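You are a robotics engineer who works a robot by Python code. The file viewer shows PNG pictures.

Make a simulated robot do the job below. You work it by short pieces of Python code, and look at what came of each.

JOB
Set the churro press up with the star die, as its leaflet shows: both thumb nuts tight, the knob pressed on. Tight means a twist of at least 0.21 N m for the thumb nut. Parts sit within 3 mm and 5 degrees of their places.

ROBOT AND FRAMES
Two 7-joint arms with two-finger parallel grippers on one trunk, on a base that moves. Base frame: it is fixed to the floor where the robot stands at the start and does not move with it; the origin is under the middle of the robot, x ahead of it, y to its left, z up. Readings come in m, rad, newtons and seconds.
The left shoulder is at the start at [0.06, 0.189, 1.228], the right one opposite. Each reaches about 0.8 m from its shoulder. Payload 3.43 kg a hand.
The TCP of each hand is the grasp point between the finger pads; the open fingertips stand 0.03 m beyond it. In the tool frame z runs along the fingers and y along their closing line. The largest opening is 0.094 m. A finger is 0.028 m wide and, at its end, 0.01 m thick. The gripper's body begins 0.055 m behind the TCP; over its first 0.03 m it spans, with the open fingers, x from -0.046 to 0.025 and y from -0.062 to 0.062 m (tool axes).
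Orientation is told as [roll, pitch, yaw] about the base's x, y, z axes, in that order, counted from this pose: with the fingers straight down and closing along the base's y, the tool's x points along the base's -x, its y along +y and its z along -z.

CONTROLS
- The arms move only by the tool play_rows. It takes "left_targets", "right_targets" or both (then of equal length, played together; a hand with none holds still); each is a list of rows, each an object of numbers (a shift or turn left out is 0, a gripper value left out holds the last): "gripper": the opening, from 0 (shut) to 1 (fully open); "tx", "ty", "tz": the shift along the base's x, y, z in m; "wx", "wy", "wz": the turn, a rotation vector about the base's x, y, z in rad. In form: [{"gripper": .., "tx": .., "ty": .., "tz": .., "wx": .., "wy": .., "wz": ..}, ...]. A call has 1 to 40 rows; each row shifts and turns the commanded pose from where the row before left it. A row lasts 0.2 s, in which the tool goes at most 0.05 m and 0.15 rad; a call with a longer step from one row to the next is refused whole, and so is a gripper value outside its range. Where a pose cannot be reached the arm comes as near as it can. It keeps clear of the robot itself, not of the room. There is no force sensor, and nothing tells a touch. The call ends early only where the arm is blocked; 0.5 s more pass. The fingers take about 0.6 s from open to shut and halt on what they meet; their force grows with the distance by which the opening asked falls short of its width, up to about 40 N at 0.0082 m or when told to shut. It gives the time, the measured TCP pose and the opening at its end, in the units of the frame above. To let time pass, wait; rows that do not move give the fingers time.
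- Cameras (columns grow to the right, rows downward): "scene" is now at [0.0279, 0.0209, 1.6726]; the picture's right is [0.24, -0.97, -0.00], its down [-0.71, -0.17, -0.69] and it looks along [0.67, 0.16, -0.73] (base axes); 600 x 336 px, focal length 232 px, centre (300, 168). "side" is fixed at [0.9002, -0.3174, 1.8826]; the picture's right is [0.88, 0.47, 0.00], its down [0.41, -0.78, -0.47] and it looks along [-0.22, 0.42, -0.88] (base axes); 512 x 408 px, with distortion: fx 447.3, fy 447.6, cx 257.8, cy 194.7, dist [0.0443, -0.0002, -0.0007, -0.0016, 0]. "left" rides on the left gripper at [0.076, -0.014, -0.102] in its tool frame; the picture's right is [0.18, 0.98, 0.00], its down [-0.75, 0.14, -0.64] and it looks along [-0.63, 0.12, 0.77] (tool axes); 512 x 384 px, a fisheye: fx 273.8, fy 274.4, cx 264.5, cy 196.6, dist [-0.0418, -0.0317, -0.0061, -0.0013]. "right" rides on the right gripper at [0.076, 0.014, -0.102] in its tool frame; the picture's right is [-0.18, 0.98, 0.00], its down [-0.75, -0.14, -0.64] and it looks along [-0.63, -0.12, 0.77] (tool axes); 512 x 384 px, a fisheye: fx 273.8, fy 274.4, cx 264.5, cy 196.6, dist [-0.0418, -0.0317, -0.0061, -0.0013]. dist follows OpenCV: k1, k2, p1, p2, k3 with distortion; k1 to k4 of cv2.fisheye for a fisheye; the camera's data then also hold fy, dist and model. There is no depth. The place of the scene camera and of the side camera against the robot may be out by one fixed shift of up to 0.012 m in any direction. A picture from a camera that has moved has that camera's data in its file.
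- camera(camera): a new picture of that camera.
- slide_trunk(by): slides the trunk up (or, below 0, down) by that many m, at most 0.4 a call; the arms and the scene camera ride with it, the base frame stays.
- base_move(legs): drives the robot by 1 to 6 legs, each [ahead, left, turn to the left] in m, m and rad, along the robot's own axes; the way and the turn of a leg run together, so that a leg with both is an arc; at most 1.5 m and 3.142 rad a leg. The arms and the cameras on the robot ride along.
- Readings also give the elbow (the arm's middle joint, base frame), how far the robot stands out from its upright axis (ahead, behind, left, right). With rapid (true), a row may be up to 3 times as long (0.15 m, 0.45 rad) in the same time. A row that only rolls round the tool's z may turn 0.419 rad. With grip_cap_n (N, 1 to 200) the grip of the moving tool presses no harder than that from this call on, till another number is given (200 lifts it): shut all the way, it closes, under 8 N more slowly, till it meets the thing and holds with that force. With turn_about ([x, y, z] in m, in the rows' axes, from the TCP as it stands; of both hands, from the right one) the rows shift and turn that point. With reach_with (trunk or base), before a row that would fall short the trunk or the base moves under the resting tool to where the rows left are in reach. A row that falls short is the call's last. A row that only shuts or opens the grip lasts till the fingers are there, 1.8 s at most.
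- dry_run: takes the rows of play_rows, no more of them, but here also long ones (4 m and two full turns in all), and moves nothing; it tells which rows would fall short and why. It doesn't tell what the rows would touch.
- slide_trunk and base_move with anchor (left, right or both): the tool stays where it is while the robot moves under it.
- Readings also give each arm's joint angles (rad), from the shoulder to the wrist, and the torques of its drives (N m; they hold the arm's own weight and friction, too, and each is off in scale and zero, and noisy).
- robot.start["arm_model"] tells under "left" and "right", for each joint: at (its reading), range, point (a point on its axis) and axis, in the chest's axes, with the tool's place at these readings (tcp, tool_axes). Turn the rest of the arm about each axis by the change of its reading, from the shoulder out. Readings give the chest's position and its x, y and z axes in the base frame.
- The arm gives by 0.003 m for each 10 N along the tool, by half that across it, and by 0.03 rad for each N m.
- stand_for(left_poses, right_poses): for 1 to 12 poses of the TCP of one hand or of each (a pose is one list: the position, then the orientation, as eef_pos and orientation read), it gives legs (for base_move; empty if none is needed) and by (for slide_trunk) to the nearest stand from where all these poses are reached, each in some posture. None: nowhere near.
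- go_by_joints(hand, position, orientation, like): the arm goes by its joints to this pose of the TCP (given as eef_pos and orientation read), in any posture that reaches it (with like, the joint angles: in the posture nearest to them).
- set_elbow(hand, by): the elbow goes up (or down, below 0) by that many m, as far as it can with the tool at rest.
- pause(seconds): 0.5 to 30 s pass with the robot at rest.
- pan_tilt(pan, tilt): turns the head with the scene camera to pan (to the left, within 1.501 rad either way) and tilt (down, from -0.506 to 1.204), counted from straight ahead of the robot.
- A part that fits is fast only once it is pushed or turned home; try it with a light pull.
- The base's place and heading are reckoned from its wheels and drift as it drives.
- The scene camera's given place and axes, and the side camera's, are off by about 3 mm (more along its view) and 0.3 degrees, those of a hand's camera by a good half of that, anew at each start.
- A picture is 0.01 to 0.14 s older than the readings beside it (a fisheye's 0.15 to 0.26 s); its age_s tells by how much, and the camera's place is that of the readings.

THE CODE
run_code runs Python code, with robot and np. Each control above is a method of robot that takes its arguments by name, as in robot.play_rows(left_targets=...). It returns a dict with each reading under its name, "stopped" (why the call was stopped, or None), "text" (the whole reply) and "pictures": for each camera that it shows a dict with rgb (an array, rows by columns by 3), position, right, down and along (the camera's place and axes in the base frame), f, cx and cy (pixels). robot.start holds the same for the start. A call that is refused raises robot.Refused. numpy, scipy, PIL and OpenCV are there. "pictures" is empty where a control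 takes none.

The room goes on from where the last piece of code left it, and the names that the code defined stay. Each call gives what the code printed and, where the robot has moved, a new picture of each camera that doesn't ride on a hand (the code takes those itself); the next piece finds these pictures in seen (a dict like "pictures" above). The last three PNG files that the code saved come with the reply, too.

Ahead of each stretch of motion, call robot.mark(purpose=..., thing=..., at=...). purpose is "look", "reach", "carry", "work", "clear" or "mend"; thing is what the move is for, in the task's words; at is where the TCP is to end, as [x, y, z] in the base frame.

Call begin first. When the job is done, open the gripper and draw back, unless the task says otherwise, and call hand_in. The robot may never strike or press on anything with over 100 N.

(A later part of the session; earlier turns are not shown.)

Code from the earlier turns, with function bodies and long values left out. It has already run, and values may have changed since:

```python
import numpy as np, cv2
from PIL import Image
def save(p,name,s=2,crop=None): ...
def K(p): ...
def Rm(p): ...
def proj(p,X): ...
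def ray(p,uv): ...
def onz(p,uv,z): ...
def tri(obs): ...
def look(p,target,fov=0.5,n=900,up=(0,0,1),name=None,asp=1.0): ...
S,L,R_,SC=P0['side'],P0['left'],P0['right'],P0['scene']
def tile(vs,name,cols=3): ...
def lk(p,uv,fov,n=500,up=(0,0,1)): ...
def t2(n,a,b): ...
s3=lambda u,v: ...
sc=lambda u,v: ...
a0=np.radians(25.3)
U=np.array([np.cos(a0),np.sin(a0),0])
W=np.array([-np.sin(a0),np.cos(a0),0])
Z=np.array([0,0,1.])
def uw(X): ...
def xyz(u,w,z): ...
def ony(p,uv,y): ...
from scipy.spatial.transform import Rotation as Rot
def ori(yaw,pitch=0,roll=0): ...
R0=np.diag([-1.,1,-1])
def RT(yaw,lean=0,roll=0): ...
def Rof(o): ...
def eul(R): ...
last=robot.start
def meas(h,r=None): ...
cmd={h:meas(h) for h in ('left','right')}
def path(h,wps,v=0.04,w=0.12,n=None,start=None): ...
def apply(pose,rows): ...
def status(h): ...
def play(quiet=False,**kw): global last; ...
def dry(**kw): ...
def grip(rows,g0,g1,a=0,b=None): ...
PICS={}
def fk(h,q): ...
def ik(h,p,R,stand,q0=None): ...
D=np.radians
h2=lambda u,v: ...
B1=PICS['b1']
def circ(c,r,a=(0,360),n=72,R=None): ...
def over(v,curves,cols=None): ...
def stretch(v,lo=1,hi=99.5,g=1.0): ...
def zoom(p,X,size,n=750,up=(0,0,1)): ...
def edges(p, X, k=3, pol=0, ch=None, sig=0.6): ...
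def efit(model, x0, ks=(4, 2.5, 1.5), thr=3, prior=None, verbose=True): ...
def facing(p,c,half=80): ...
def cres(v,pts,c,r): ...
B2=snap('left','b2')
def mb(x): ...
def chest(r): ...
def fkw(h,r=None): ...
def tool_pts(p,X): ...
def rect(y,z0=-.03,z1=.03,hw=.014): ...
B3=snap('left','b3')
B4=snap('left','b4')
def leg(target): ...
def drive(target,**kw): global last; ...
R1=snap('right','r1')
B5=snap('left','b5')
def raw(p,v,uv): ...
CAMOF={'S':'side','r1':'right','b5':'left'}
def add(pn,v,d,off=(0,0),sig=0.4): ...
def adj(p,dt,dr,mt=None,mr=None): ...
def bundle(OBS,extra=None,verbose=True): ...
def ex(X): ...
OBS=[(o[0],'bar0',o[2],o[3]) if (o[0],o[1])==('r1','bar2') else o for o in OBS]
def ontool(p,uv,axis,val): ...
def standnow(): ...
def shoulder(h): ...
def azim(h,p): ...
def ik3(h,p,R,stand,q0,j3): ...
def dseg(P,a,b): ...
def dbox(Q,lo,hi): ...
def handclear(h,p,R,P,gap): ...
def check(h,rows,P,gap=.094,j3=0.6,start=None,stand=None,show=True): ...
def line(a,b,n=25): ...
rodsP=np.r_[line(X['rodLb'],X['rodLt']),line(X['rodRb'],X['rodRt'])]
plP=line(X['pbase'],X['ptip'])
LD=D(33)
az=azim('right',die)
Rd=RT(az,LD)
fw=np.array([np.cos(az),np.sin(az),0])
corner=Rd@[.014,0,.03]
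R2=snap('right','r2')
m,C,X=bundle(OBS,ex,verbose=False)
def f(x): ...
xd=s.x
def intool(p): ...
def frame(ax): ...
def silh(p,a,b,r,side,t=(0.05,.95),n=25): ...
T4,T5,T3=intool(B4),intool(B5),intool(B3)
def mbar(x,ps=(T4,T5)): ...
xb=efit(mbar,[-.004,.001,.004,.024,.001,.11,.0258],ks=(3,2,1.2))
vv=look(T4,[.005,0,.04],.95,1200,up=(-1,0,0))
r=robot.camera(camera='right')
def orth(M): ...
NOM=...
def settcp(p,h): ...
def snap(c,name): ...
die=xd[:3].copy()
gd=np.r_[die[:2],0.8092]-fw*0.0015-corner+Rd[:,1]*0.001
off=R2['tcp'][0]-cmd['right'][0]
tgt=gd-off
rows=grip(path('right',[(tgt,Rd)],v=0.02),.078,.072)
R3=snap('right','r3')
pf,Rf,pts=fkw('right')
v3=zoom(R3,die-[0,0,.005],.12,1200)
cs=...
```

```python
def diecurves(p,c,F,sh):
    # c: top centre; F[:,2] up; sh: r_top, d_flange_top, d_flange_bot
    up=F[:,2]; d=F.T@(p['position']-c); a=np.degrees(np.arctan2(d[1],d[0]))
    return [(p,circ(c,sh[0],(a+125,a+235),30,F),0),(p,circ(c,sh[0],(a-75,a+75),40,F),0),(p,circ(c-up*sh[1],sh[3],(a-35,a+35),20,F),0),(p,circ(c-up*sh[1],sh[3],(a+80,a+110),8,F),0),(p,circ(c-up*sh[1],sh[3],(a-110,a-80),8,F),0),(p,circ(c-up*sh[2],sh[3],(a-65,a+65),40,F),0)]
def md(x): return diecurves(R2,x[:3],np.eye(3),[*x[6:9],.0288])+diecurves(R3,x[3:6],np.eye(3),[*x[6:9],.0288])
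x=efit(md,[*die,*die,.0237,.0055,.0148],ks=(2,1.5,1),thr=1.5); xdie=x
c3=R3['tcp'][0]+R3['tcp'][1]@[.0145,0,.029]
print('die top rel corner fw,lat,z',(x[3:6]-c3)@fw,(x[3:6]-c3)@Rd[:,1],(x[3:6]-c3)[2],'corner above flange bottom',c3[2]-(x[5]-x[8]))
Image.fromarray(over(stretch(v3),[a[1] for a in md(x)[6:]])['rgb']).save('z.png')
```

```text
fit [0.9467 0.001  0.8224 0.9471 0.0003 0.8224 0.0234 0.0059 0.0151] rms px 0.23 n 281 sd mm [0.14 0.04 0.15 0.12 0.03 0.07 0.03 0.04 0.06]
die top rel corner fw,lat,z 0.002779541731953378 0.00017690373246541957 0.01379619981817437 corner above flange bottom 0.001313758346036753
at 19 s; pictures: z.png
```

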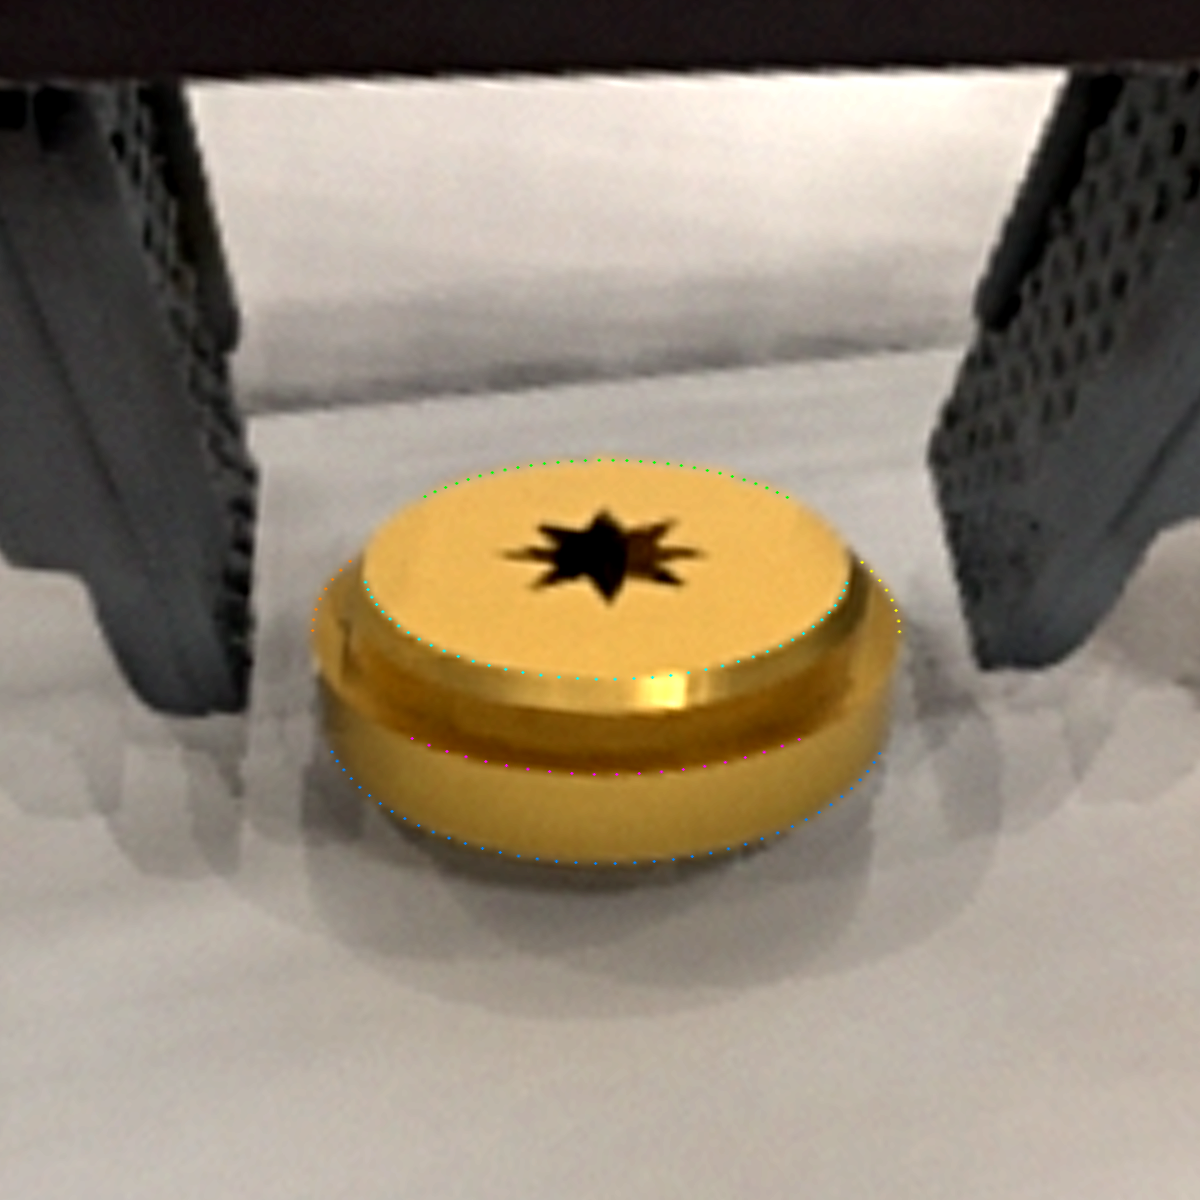

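```python
play(right=[dict(gripper=0.0)],grip_cap_n=25)
R4=snap('right','r4')
DS=[*xdie[6:9],.0288]
def tiltF(F0,a,b): return Rot.from_rotvec(F0@[a,b,0]).as_matrix()@F0
x4=efit(lambda x:diecurves(R4,x[:3],tiltF(RT(az)@R0,x[3],x[4]),DS),[*xdie[3:6],0,0],ks=(2.5,1.5,1),thr=1.5)
v4=zoom(R4,die-[0,0,.005],.12,1200)
Image.fromarray(over(stretch(v4),[a[1] for a in diecurves(R4,x4[:3],tiltF(RT(az)@R0,x4[3],x4[4]),DS)])['rgb']).save('z.png')
dieT=R4['tcp'][1].T@(x4[:3]-R4['tcp'][0]); print(dieT)
```

```text
right t 20.1 pos [ 0.9402 -0.001   0.8411] uw [ 0.8496 -0.4027  0.8411] err mm [-3.1 -1.7 -0.3] rot [ 0.003   0.0018 -0.0035] gap 0.0573 
  q [-0.007, 1.269, 0.426, 0.86, -0.068, 0.009, 0.075] tq [0.06, -16.34, -16.2, -5.54, 0.03, -0.72, -0.03] stopped None
r4 camtcp-cmd [-3.  -1.2 -1. ] [ 0.0039  0.0025 -0.0019] read-cmd [-3.1 -1.7 -0.3]
fit [0.947  0.0005 0.8223 0.0024 0.0049] rms px 0.26 n 145 sd mm [0.12 0.04 0.08 1.52 1.4 ]
[ 0.0042 -0.001   0.0189]
at 20 s; pictures: scene, side, z.png
```

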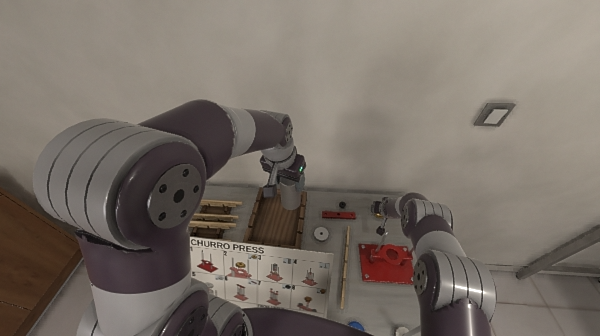

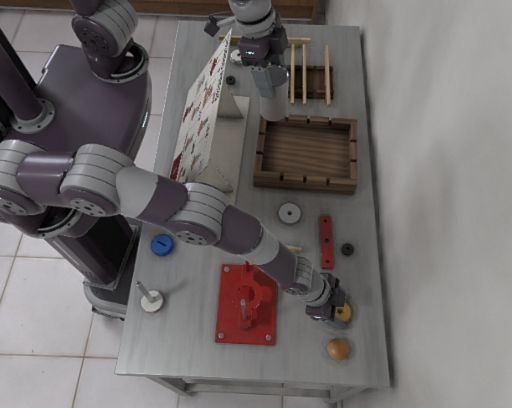

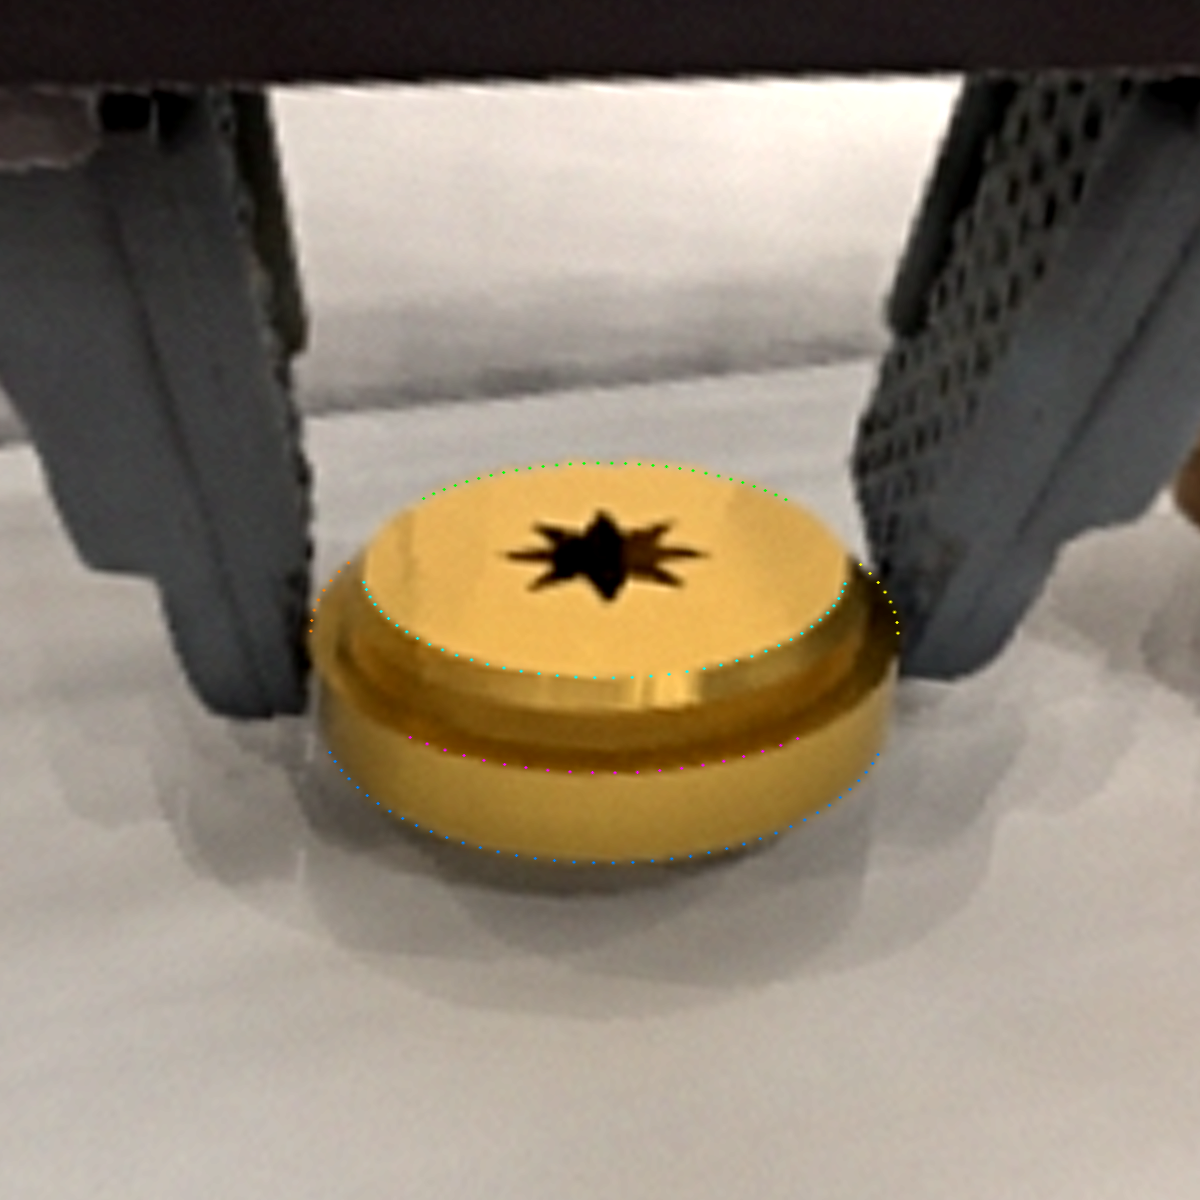

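```python
Rp=RT(a0,LD)
p0=cmd['right'][0]; offR=R4['tcp'][0]-p0
place=np.r_[X['ring'][:2],X['ring'][2]+.015]-Rp@dieT
print(uw(place))
w1=xyz(.592,uw(place)[1],.985)
rows=path('right',[(p0+[0,0,.05]-fw*.003,Rd),(xyz(.825,-.398,1.01),Rd),(xyz(.74,-.394,1.10),RT(az+D(3),LD)),(xyz(.63,-.392,1.105),RT(a0-D(1),LD)),(xyz(.583,-.391,1.05),Rp),(w1-offR,Rp)])
check('right',rows,np.r_[rodsP,plP],gap=.058,j3=.45); dry(right=rows)
```

```text
[ 0.6288 -0.3913  0.9192]
[ 0.853 -0.402  0.852] [-0.01  1.25  0.45  0.83 -0.06  0.04  0.07] 0.0 {'finger': 164, 'body': 127, 'cam': 66, 'wrist': 64, 'fore': 36}
[ 0.851 -0.402  0.881] [-0.01  1.15  0.45  0.93 -0.07  0.04  0.07] 0.0 {'finger': 162, 'body': 125, 'cam': 64, 'wrist': 65, 'fore': 53}
[ 0.847 -0.402  0.917] [-0.01  1.03  0.45  1.04 -0.06  0.04  0.06] 0.0 {'finger': 158, 'body': 121, 'cam': 61, 'wrist': 73, 'fore': 73}
[ 0.841 -0.4    0.953] [-0.01  0.92  0.45  1.14 -0.05  0.06  0.05] 0.0 {'finger': 152, 'body': 115, 'cam': 54, 'wrist': 87, 'fore': 93}
[ 0.832 -0.399  0.988] [-0.01  0.81  0.45  1.23 -0.04  0.08  0.04] 0.0 {'finger': 144, 'body': 112, 'cam': 46, 'wrist': 98, 'fore': 113}
[ 0.821 -0.398  1.019] [-0.01  0.7   0.45  1.32 -0.02  0.09  0.02] 0.0 {'finger': 136, 'body': 116, 'cam': 44, 'wrist': 107, 'fore': 134}
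[ 0.801 -0.396  1.053] [-0.    0.58  0.45  1.44  0.07  0.1  -0.08] 0.0 {'finger': 130, 'body': 118, 'cam': 53, 'wrist': 117, 'fore': 158}
[ 0.774 -0.395  1.083] [ 0.01  0.44  0.46  1.57  0.23  0.11 -0.26] 0.0 {'finger': 124, 'body': 115, 'cam': 74, 'wrist': 129, 'fore': 182}
[ 0.745 -0.394  1.099] [ 0.03  0.33  0.47  1.69  0.49  0.09 -0.56] 0.0 {'finger': 109, 'body': 112, 'cam': 91, 'wrist': 136, 'fore': 197}
[ 0.712 -0.393  1.102] [ 0.05  0.2   0.56  1.78  1.05  0.08 -1.16] 0.0 {'finger': 85, 'body': 105, 'cam': 104, 'wrist': 136, 'fore': 203}
[ 0.673 -0.393  1.104] [ 0.09  0.1   0.57  1.92  1.73  0.11 -1.9 ] 0.0 {'finger': 57, 'body': 106, 'cam': 127, 'wrist': 141, 'fore': 214}
[ 0.637 -0.392  1.105] [ 0.13  0.07  0.5   2.11  2.09  0.17 -2.33] 0.0 {'finger': 42, 'body': 117, 'cam': 152, 'wrist': 152, 'fore': 228}
[ 0.607 -0.392  1.093] [ 0.17  0.06  0.47  2.24  2.37  0.25 -2.66] 0.0 {'finger': 39, 'body': 123, 'cam': 166, 'wrist': 155, 'fore': 232}
[ 0.584 -0.391  1.059] [ 0.21  0.17  0.46  2.34  2.64  0.42 -2.99] 0.0 {'finger': 28, 'body': 107, 'cam': 127, 'wrist': 141, 'fore': 217}
[ 0.584 -0.391  1.026] [ 0.21  0.02  0.87  2.08  2.64  0.42 -2.99] 0.0001 {'finger': 27, 'body': 83, 'cam': 96, 'wrist': 120, 'fore': 194}
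[ 0.59  -0.391  0.997] [ 0.2  -0.02  1.1   1.89  2.65  0.42 -2.99] 0.0001 {'finger': 22, 'body': 61, 'cam': 74, 'wrist': 99, 'fore': 170}
[ 0.595 -0.392  0.986] [ 0.19 -0.01  1.17  1.81  2.65  0.42 -2.99] 0.0001 {'finger': 18, 'body': 52, 'cam': 67, 'wrist': 89, 'fore': 160}
min mm {'finger': 18, 'body': 52, 'cam': 44, 'wrist': 64, 'fore': 36}
every row is in reach
at 20 s; pictures: scene, side
```

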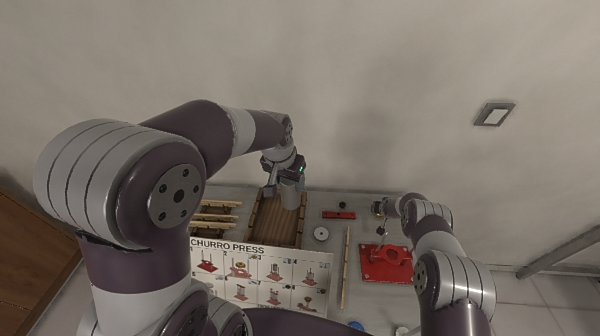

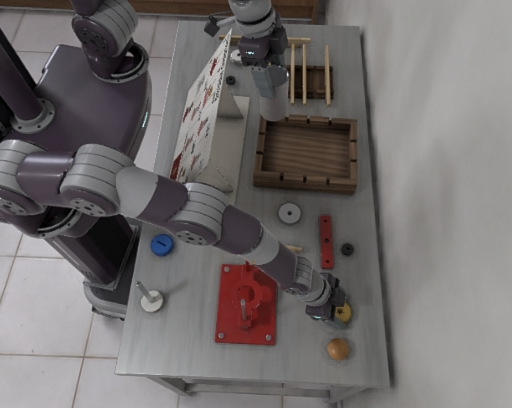

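```python
def inplane(h,p,lean): return (p,RT(azim(h,p),lean))
rows=path('right',[(p0+[0,0,.05]-fw*.003,Rd),inplane('right',xyz(.825,-.398,1.01),LD),inplane('right',xyz(.74,-.39,1.10),LD),inplane('right',xyz(.63,-.385,1.105),LD),(xyz(.575,-.386,1.05),RT(a0-D(11),LD)),(w1-offR,Rp)])
check('right',rows,np.r_[rodsP,plP],gap=.058,j3=.45); dry(right=rows)
```

```text
[ 0.853 -0.402  0.852] [-0.01  1.25  0.45  0.83 -0.06  0.04  0.07] 0.0 {'finger': 164, 'body': 127, 'cam': 66, 'wrist': 64, 'fore': 36}
[ 0.851 -0.402  0.881] [-0.01  1.15  0.45  0.93 -0.07  0.04  0.07] 0.0 {'finger': 162, 'body': 125, 'cam': 64, 'wrist': 65, 'fore': 53}
[ 0.847 -0.402  0.918] [-0.01  1.03  0.45  1.04 -0.05  0.05  0.06] 0.0 {'finger': 158, 'body': 121, 'cam': 60, 'wrist': 73, 'fore': 74}
[ 0.841 -0.4    0.955] [-0.01  0.91  0.45  1.14 -0.02  0.06  0.02] 0.0 {'finger': 152, 'body': 115, 'cam': 54, 'wrist': 88, 'fore': 94}
[ 0.832 -0.399  0.99 ] [-0.01  0.8   0.45  1.24 -0.    0.08  0.  ] 0.0 {'finger': 143, 'body': 113, 'cam': 45, 'wrist': 99, 'fore': 115}
[ 0.82  -0.397  1.022] [-0.01  0.69  0.45  1.33  0.    0.09 -0.  ] 0.0 {'finger': 136, 'body': 117, 'cam': 44, 'wrist': 107, 'fore': 136}
[ 0.799 -0.395  1.056] [-0.01  0.56  0.45  1.45  0.    0.1  -0.  ] 0.0 {'finger': 130, 'body': 117, 'cam': 54, 'wrist': 118, 'fore': 160}
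[ 0.772 -0.393  1.085] [-0.    0.43  0.45  1.59 -0.    0.1   0.  ] 0.0 {'finger': 122, 'body': 115, 'cam': 74, 'wrist': 129, 'fore': 183}
[ 0.742 -0.39   1.1  ] [ 0.    0.33  0.45  1.72  0.    0.07 -0.  ] 0.0 {'finger': 105, 'body': 111, 'cam': 90, 'wrist': 135, 'fore': 196}
[ 0.707 -0.388  1.103] [ 0.01  0.22  0.49  1.84 -0.17  0.01  0.18] 0.0 {'finger': 80, 'body': 106, 'cam': 102, 'wrist': 133, 'fore': 202}
[ 0.668 -0.386  1.104] [ 0.02  0.15  0.45  2.03  0.08 -0.07 -0.07] 0.0 {'finger': 53, 'body': 106, 'cam': 124, 'wrist': 139, 'fore': 212}
[ 0.633 -0.385  1.105] [ 0.04  0.07  0.45  2.17  0.01 -0.13 -0.01] 0.0 {'finger': 41, 'body': 115, 'cam': 148, 'wrist': 149, 'fore': 225}
[ 0.6   -0.385  1.09 ] [ 0.07  0.06  0.45  2.3  -0.07 -0.25  0.04] 0.0 {'finger': 35, 'body': 119, 'cam': 165, 'wrist': 151, 'fore': 228}
[ 0.576 -0.386  1.058] [ 0.1   0.16  0.46  2.4  -0.09 -0.45  0.02] 0.0 {'finger': 29, 'body': 104, 'cam': 133, 'wrist': 140, 'fore': 216}
[ 0.577 -0.387  1.026] [ 0.13  0.31  0.46  2.38 -0.15 -0.59 -0.  ] 0.0 {'finger': 28, 'body': 81, 'cam': 102, 'wrist': 120, 'fore': 194}
[ 0.588 -0.39   0.997] [ 0.18  0.45  0.45  2.31 -0.27 -0.65 -0.04] 0.0 {'finger': 22, 'body': 61, 'cam': 75, 'wrist': 99, 'fore': 170}
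[ 0.595 -0.392  0.986] [ 0.19  0.5   0.45  2.27 -0.32 -0.65 -0.05] 0.0 {'finger': 18, 'body': 52, 'cam': 67, 'wrist': 89, 'fore': 160}
min mm {'finger': 18, 'body': 52, 'cam': 44, 'wrist': 64, 'fore': 36}
every row is in reach
at 20 s; pictures: scene, side
```

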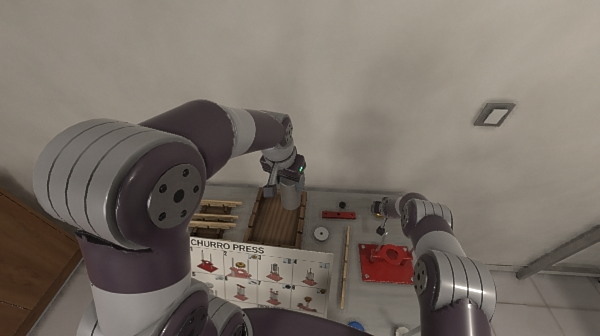

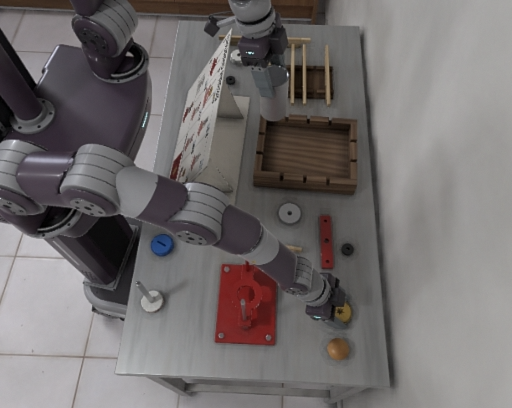

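```python
robot.mark(purpose="carry",thing="star die",at=list(place))
play(right=rows)
R5=snap('right','r5'); save(R5,'r.png',2)
v5=zoom(R5,X['ring'],.16,1400)
Image.fromarray(over(v5,[circ(X['ring'],.019),circ(X['ring'],.034),X['rodLb'],X['rodRb']])['rgb']).save('z.png')
```

```text
right t 24.1 pos [ 0.7033 -0.098   0.9863] uw [ 0.594  -0.3892  0.9863] err mm [-2.2  1.6  0.3] rot [0.0014 0.0028 0.0001] gap 0.0573 
  q [0.188, 0.175, 0.915, 1.99, -0.394, -0.518, 0.047] tq [-0.45, -8.31, -13.02, -3.15, -0.04, -0.9, 0.04] stopped None
r5 camtcp-cmd [-0.6 -0.3  1. ] [ 0.0027  0.0028 -0.0001] read-cmd [-2.2  1.6  0.3]
at 24 s; pictures: scene, side, r.png, z.png
```

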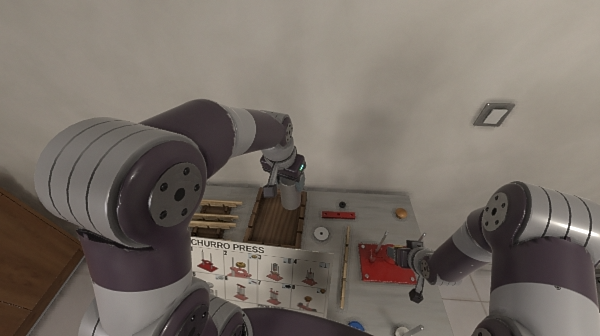

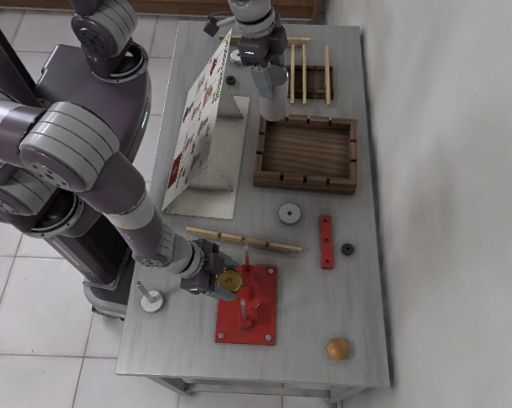

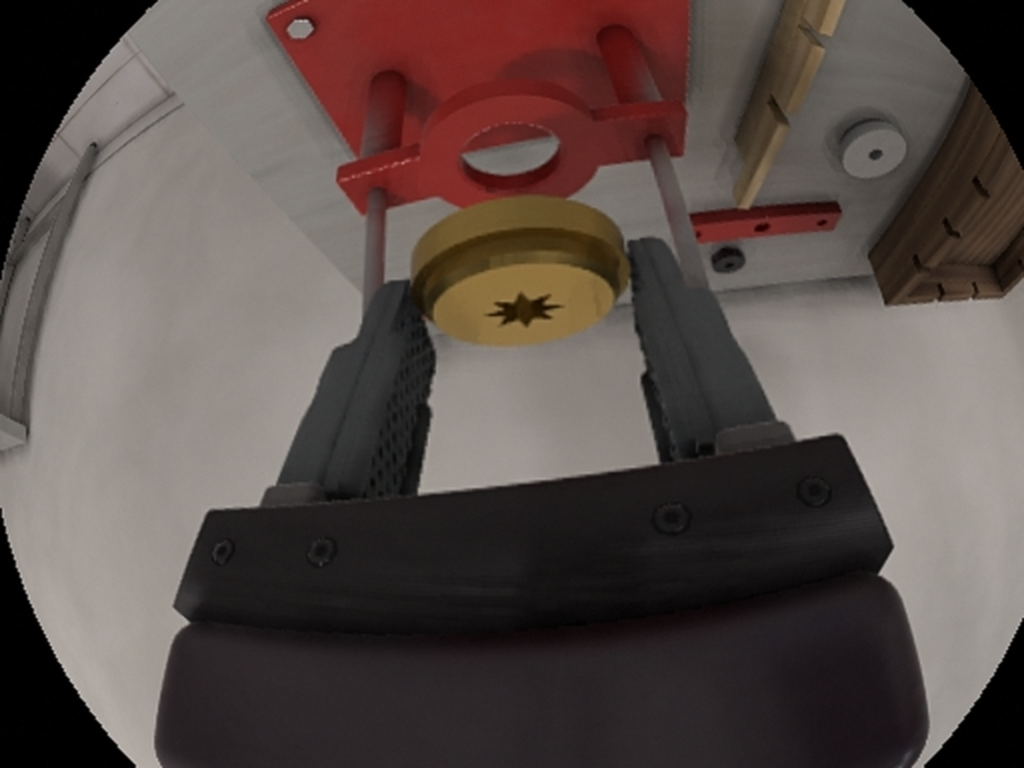

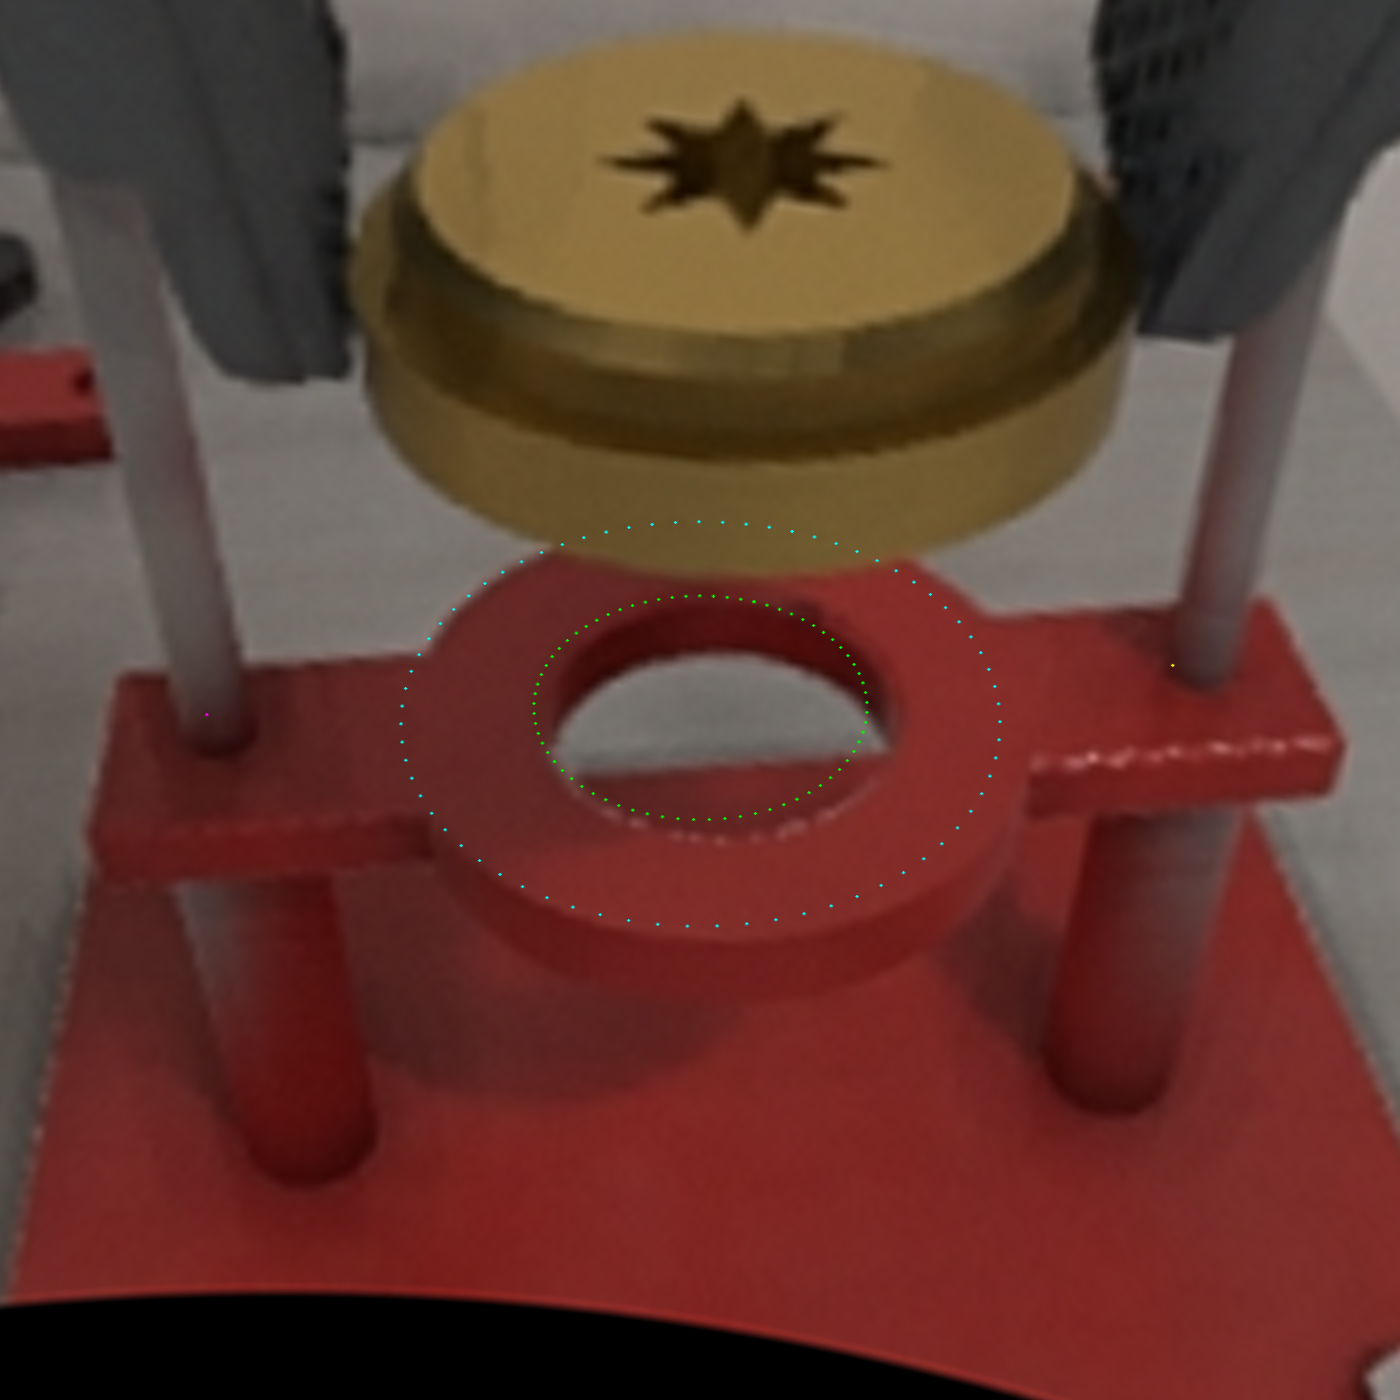

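```python
def azd(p,c): d=p['position']-c; return np.degrees(np.arctan2(d[1],d[0]))
def standcurves(p,c,yaw,sh,parts,rodz=(.012,.08)):
    Ro,Ri,th,hs,rr=sh; a=azd(p,c); w_=np.array([-np.sin(yaw),np.cos(yaw),0]); out=[]
    if 'ot' in parts: out.append((p,circ(c,Ro,(a-parts['ot'],a+parts['ot']),30),0))
    if 'ob' in parts: out.append((p,circ(c-Z*th,Ro,(a-parts['ob'],a+parts['ob']),30),0))
    if 'of' in parts:
        for s_ in parts['of']: out.append((p,circ(c,Ro,(a+s_[0],a+s_[1]),12),0))
    if 'ib' in parts: out.append((p,circ(c-Z*th,Ri,(a+180-parts['ib'],a+180+parts['ib']),25),0))
    for k,sg in (('L',1),('R',-1)):
        if k in parts:
            b=c+sg*hs*w_
            for side in (1,-1): out.append((p,silh(p,b+Z*parts[k][0],b+Z*parts[k][1],rr,side,(0,1),20),0))
    return out
add('r5',v5,dict(ring=(724,710),rodLb=(218,727),rodRb=(1202,668)))
add('r5',None,dict(boltNR=h2(301,29),cap=h2(875,155),bar0=h2(762,227),bar1=h2(823,223),nutR=h2(729,261)),sig=.7)
m,C,X=bundle(OBS,ex,verbose=False); print(m,{k:uw(X[k]) for k in ('die','ring','nutR','rodLt','rodRt','cap','ptip','pbase')})
PR={'r5':dict(ot=55,ob=50,of=[(115,135),(-135,-115)],ib=55,L=(.015,.06),R=(.015,.06)),'r1':dict(of=[(120,220)],ot=25,L=(.02,.08)),'b5':dict(L=(.08,.125),R=(.015,.12))}
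def ms(x): return sum([standcurves(PICS[n],x[6+3*i:9+3*i],x[0],x[1:6],PR[n]) for i,n in enumerate(PR)],[])
def prs(x):
    c=x[6:].reshape(-1,3); return ((c-c.mean(0))/0.001).ravel()
x=efit(ms,[a0,.0345,.0195,.009,.056,.004,*X['ring'],*X['ring'],*X['ring']],ks=(3,2,1.2),thr=1.2,prior=prs); xs=x
print([uw(c) for c in x[6:].reshape(-1,3)],np.degrees(x[0]-a0))
cur=ms(x)
tile([over(zoom(PICS[n],X['ring']+[0,0,.02],.17,900),[c[1] for c in cur if c[0] is PICS[n]]) for n in PR],'z.png',2)
xd5=efit(lambda x:diecurves(R5,x[:3],tiltF(RT(a0)@R0,x[3],x[4]),DS),[*tool_pts(R5,dieT),0,0],ks=(2.5,1.5,1),thr=1.5)
print('die in tool',R5['tcp'][1].T@(xd5[:3]-R5['tcp'][0]),dieT)
```

```text
{'left': array([-0.0003, -0.0003,  0.0006,  0.0001, -0.0001, -0.0003]), 'right': array([ 0.0007,  0.    ,  0.0014,  0.0002, -0.0003,  0.0003])} {'die': array([ 0.8572, -0.4043,  0.8201]), 'ring': array([ 0.6358, -0.3944,  0.8835]), 'nutR': array([ 0.8835, -0.2437,  0.8121]), 'rodLt': array([ 0.6359, -0.3384,  1.0312]), 'rodRt': array([ 0.6363, -0.4502,  1.0311]), 'cap': array([ 0.7341, -0.1507,  0.8127]), 'ptip': array([ 0.4112, -0.4043,  0.9583]), 'pbase': array([ 0.4111, -0.4042,  0.8188])}
fit [ 0.4521  0.0359  0.0203  0.0101  0.0562  0.0039  0.7436 -0.0849  0.8851  0.7456 -0.0836  0.8855  0.744  -0.0845  0.8853] rms px 0.28 n 350 sd mm [1.64 0.16 0.16 0.12 0.26 0.03 0.71 0.24 0.68 0.76 0.19 0.89 0.35 0.47 0.85]
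[array([ 0.636 , -0.3946,  0.885 ]), array([ 0.6384, -0.3942,  0.8855]), array([ 0.6365, -0.3943,  0.8853])] 0.6032473330223439
fit [ 0.7113 -0.0978  0.9689 -0.0003  0.0031] rms px 0.22 n 145 sd mm [0.09 0.04 0.06 1.23 1.07]
die in tool [ 0.0043 -0.0009  0.0188] [ 0.0042 -0.001   0.0189]
at 24 s; pictures: z.png
```

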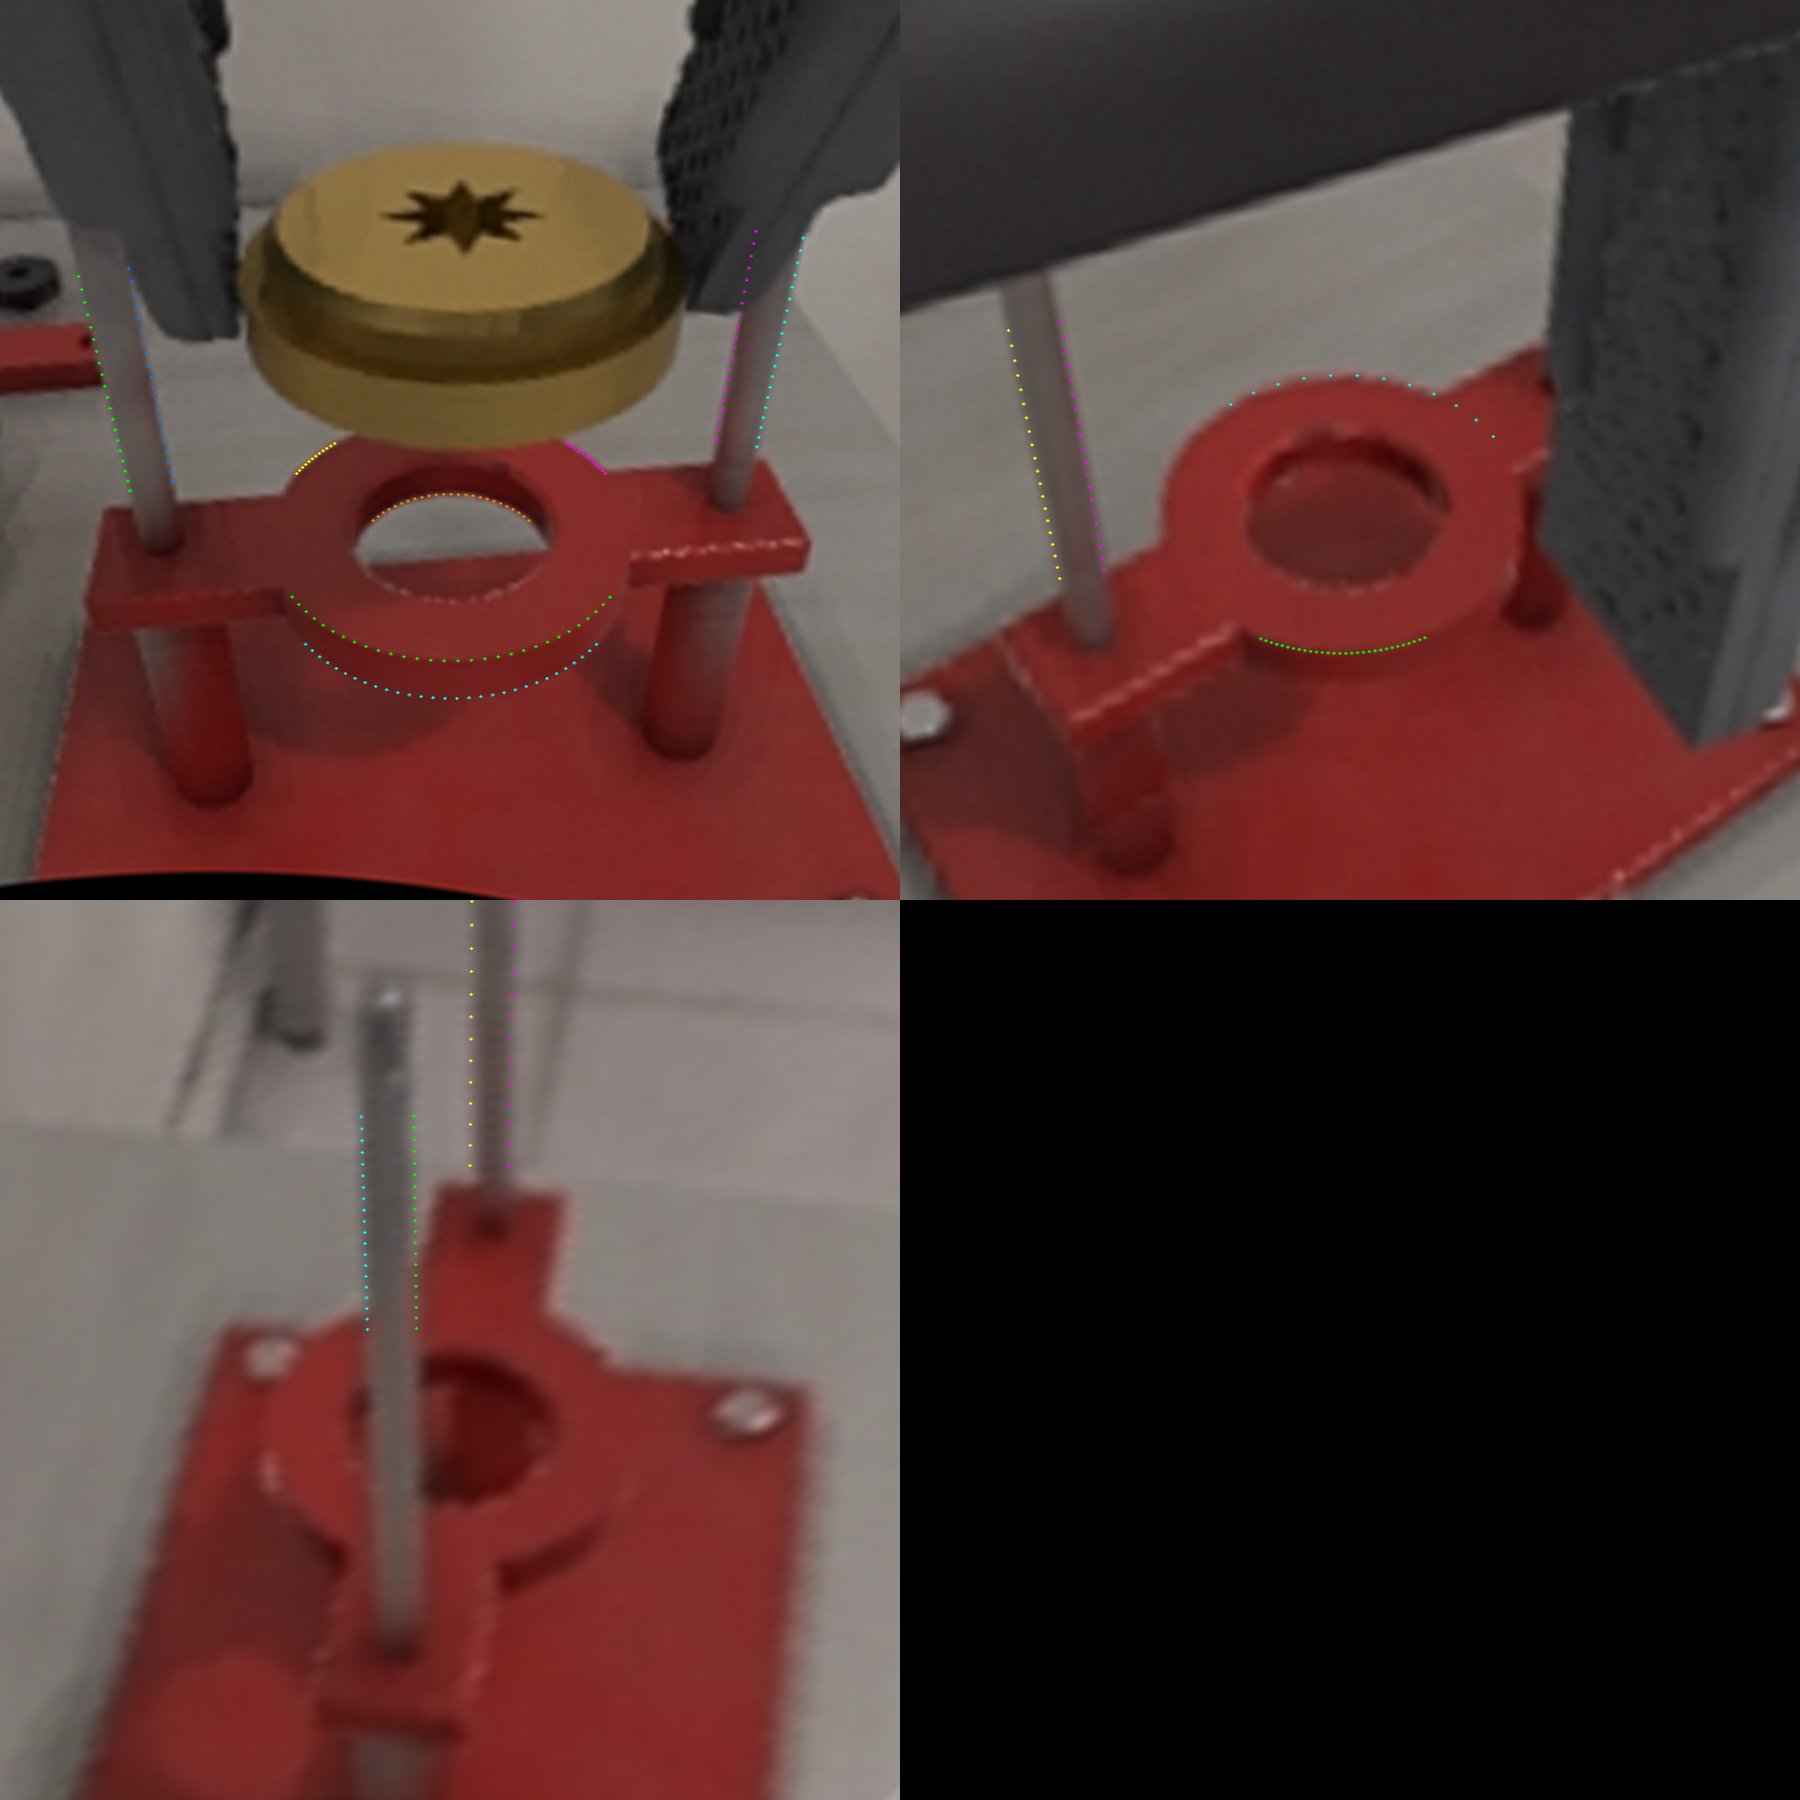

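```python
SH=[.036,.0203,.010,.056,.004]; yawS=a0+D(.4); DS[3]=.0289; DS[0]*=.0289/.0288
x=efit(lambda x:standcurves(R5,x[:3],x[3],SH,PR['r5']),[*xs[6:9],yawS],ks=(2,1.2),thr=1.2); ring=x[:3]
xd5=efit(lambda x:diecurves(R5,x[:3],tiltF(RT(a0)@R0,x[3],x[4]),DS),xd5,ks=(1.5,1),thr=1.5)
dieT=R5['tcp'][1].T@(xd5[:3]-R5['tcp'][0])
d=ring+Z*(.015+.013)-xd5[:3]; print(uw(ring),uw(d))
t1=cmd['right'][0]+d
rows=path('right',[(t1+Z*.022-U*.006,Rp),(t1,Rp)],v=0.018)
check('right',rows,np.r_[rodsP,plP],gap=.058,j3=.9,show=False)
play(right=rows)
R6=snap('right','r6'); save(R6,'r.png',2)
v6=zoom(R6,ring,.15,1400)
Image.fromarray(over(v6,[circ(ring,.0203),circ(ring,.036),ring+W*.056,ring-W*.056])['rgb']).save('z.png')
```

```text
fit [ 0.7433 -0.085   0.8854  0.4537] rms px 0.28 n 185 sd mm [0.08 0.07 0.1  3.13]
fit [ 0.7116 -0.0976  0.9687 -0.      0.0032] rms px 0.22 n 145 sd mm [0.09 0.04 0.06 1.23 1.05]
[ 0.6357 -0.3945  0.8854] [ 0.0341 -0.0021 -0.0553]
min mm {'finger': 9, 'body': 17, 'cam': 65, 'wrist': 46, 'fore': 103}
right t 25.6 pos [ 0.7356 -0.0877  0.9323] uw [ 0.6276 -0.3937  0.9323] err mm [-1.6 -0.8  1.6] rot [0.0014 0.0028 0.0001] gap 0.0573 
  q [0.159, 0.405, 0.946, 1.761, -0.344, -0.548, 0.023] tq [-0.16, -10.8, -12.69, -2.48, 0.06, -1.0, -0.07] stopped None
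r6 camtcp-cmd [-0.3  0.6  2.1] [0.0025 0.0018 0.0019] read-cmd [-1.6 -0.8  1.6]
at 26 s; pictures: scene, side, r.png, z.png
```

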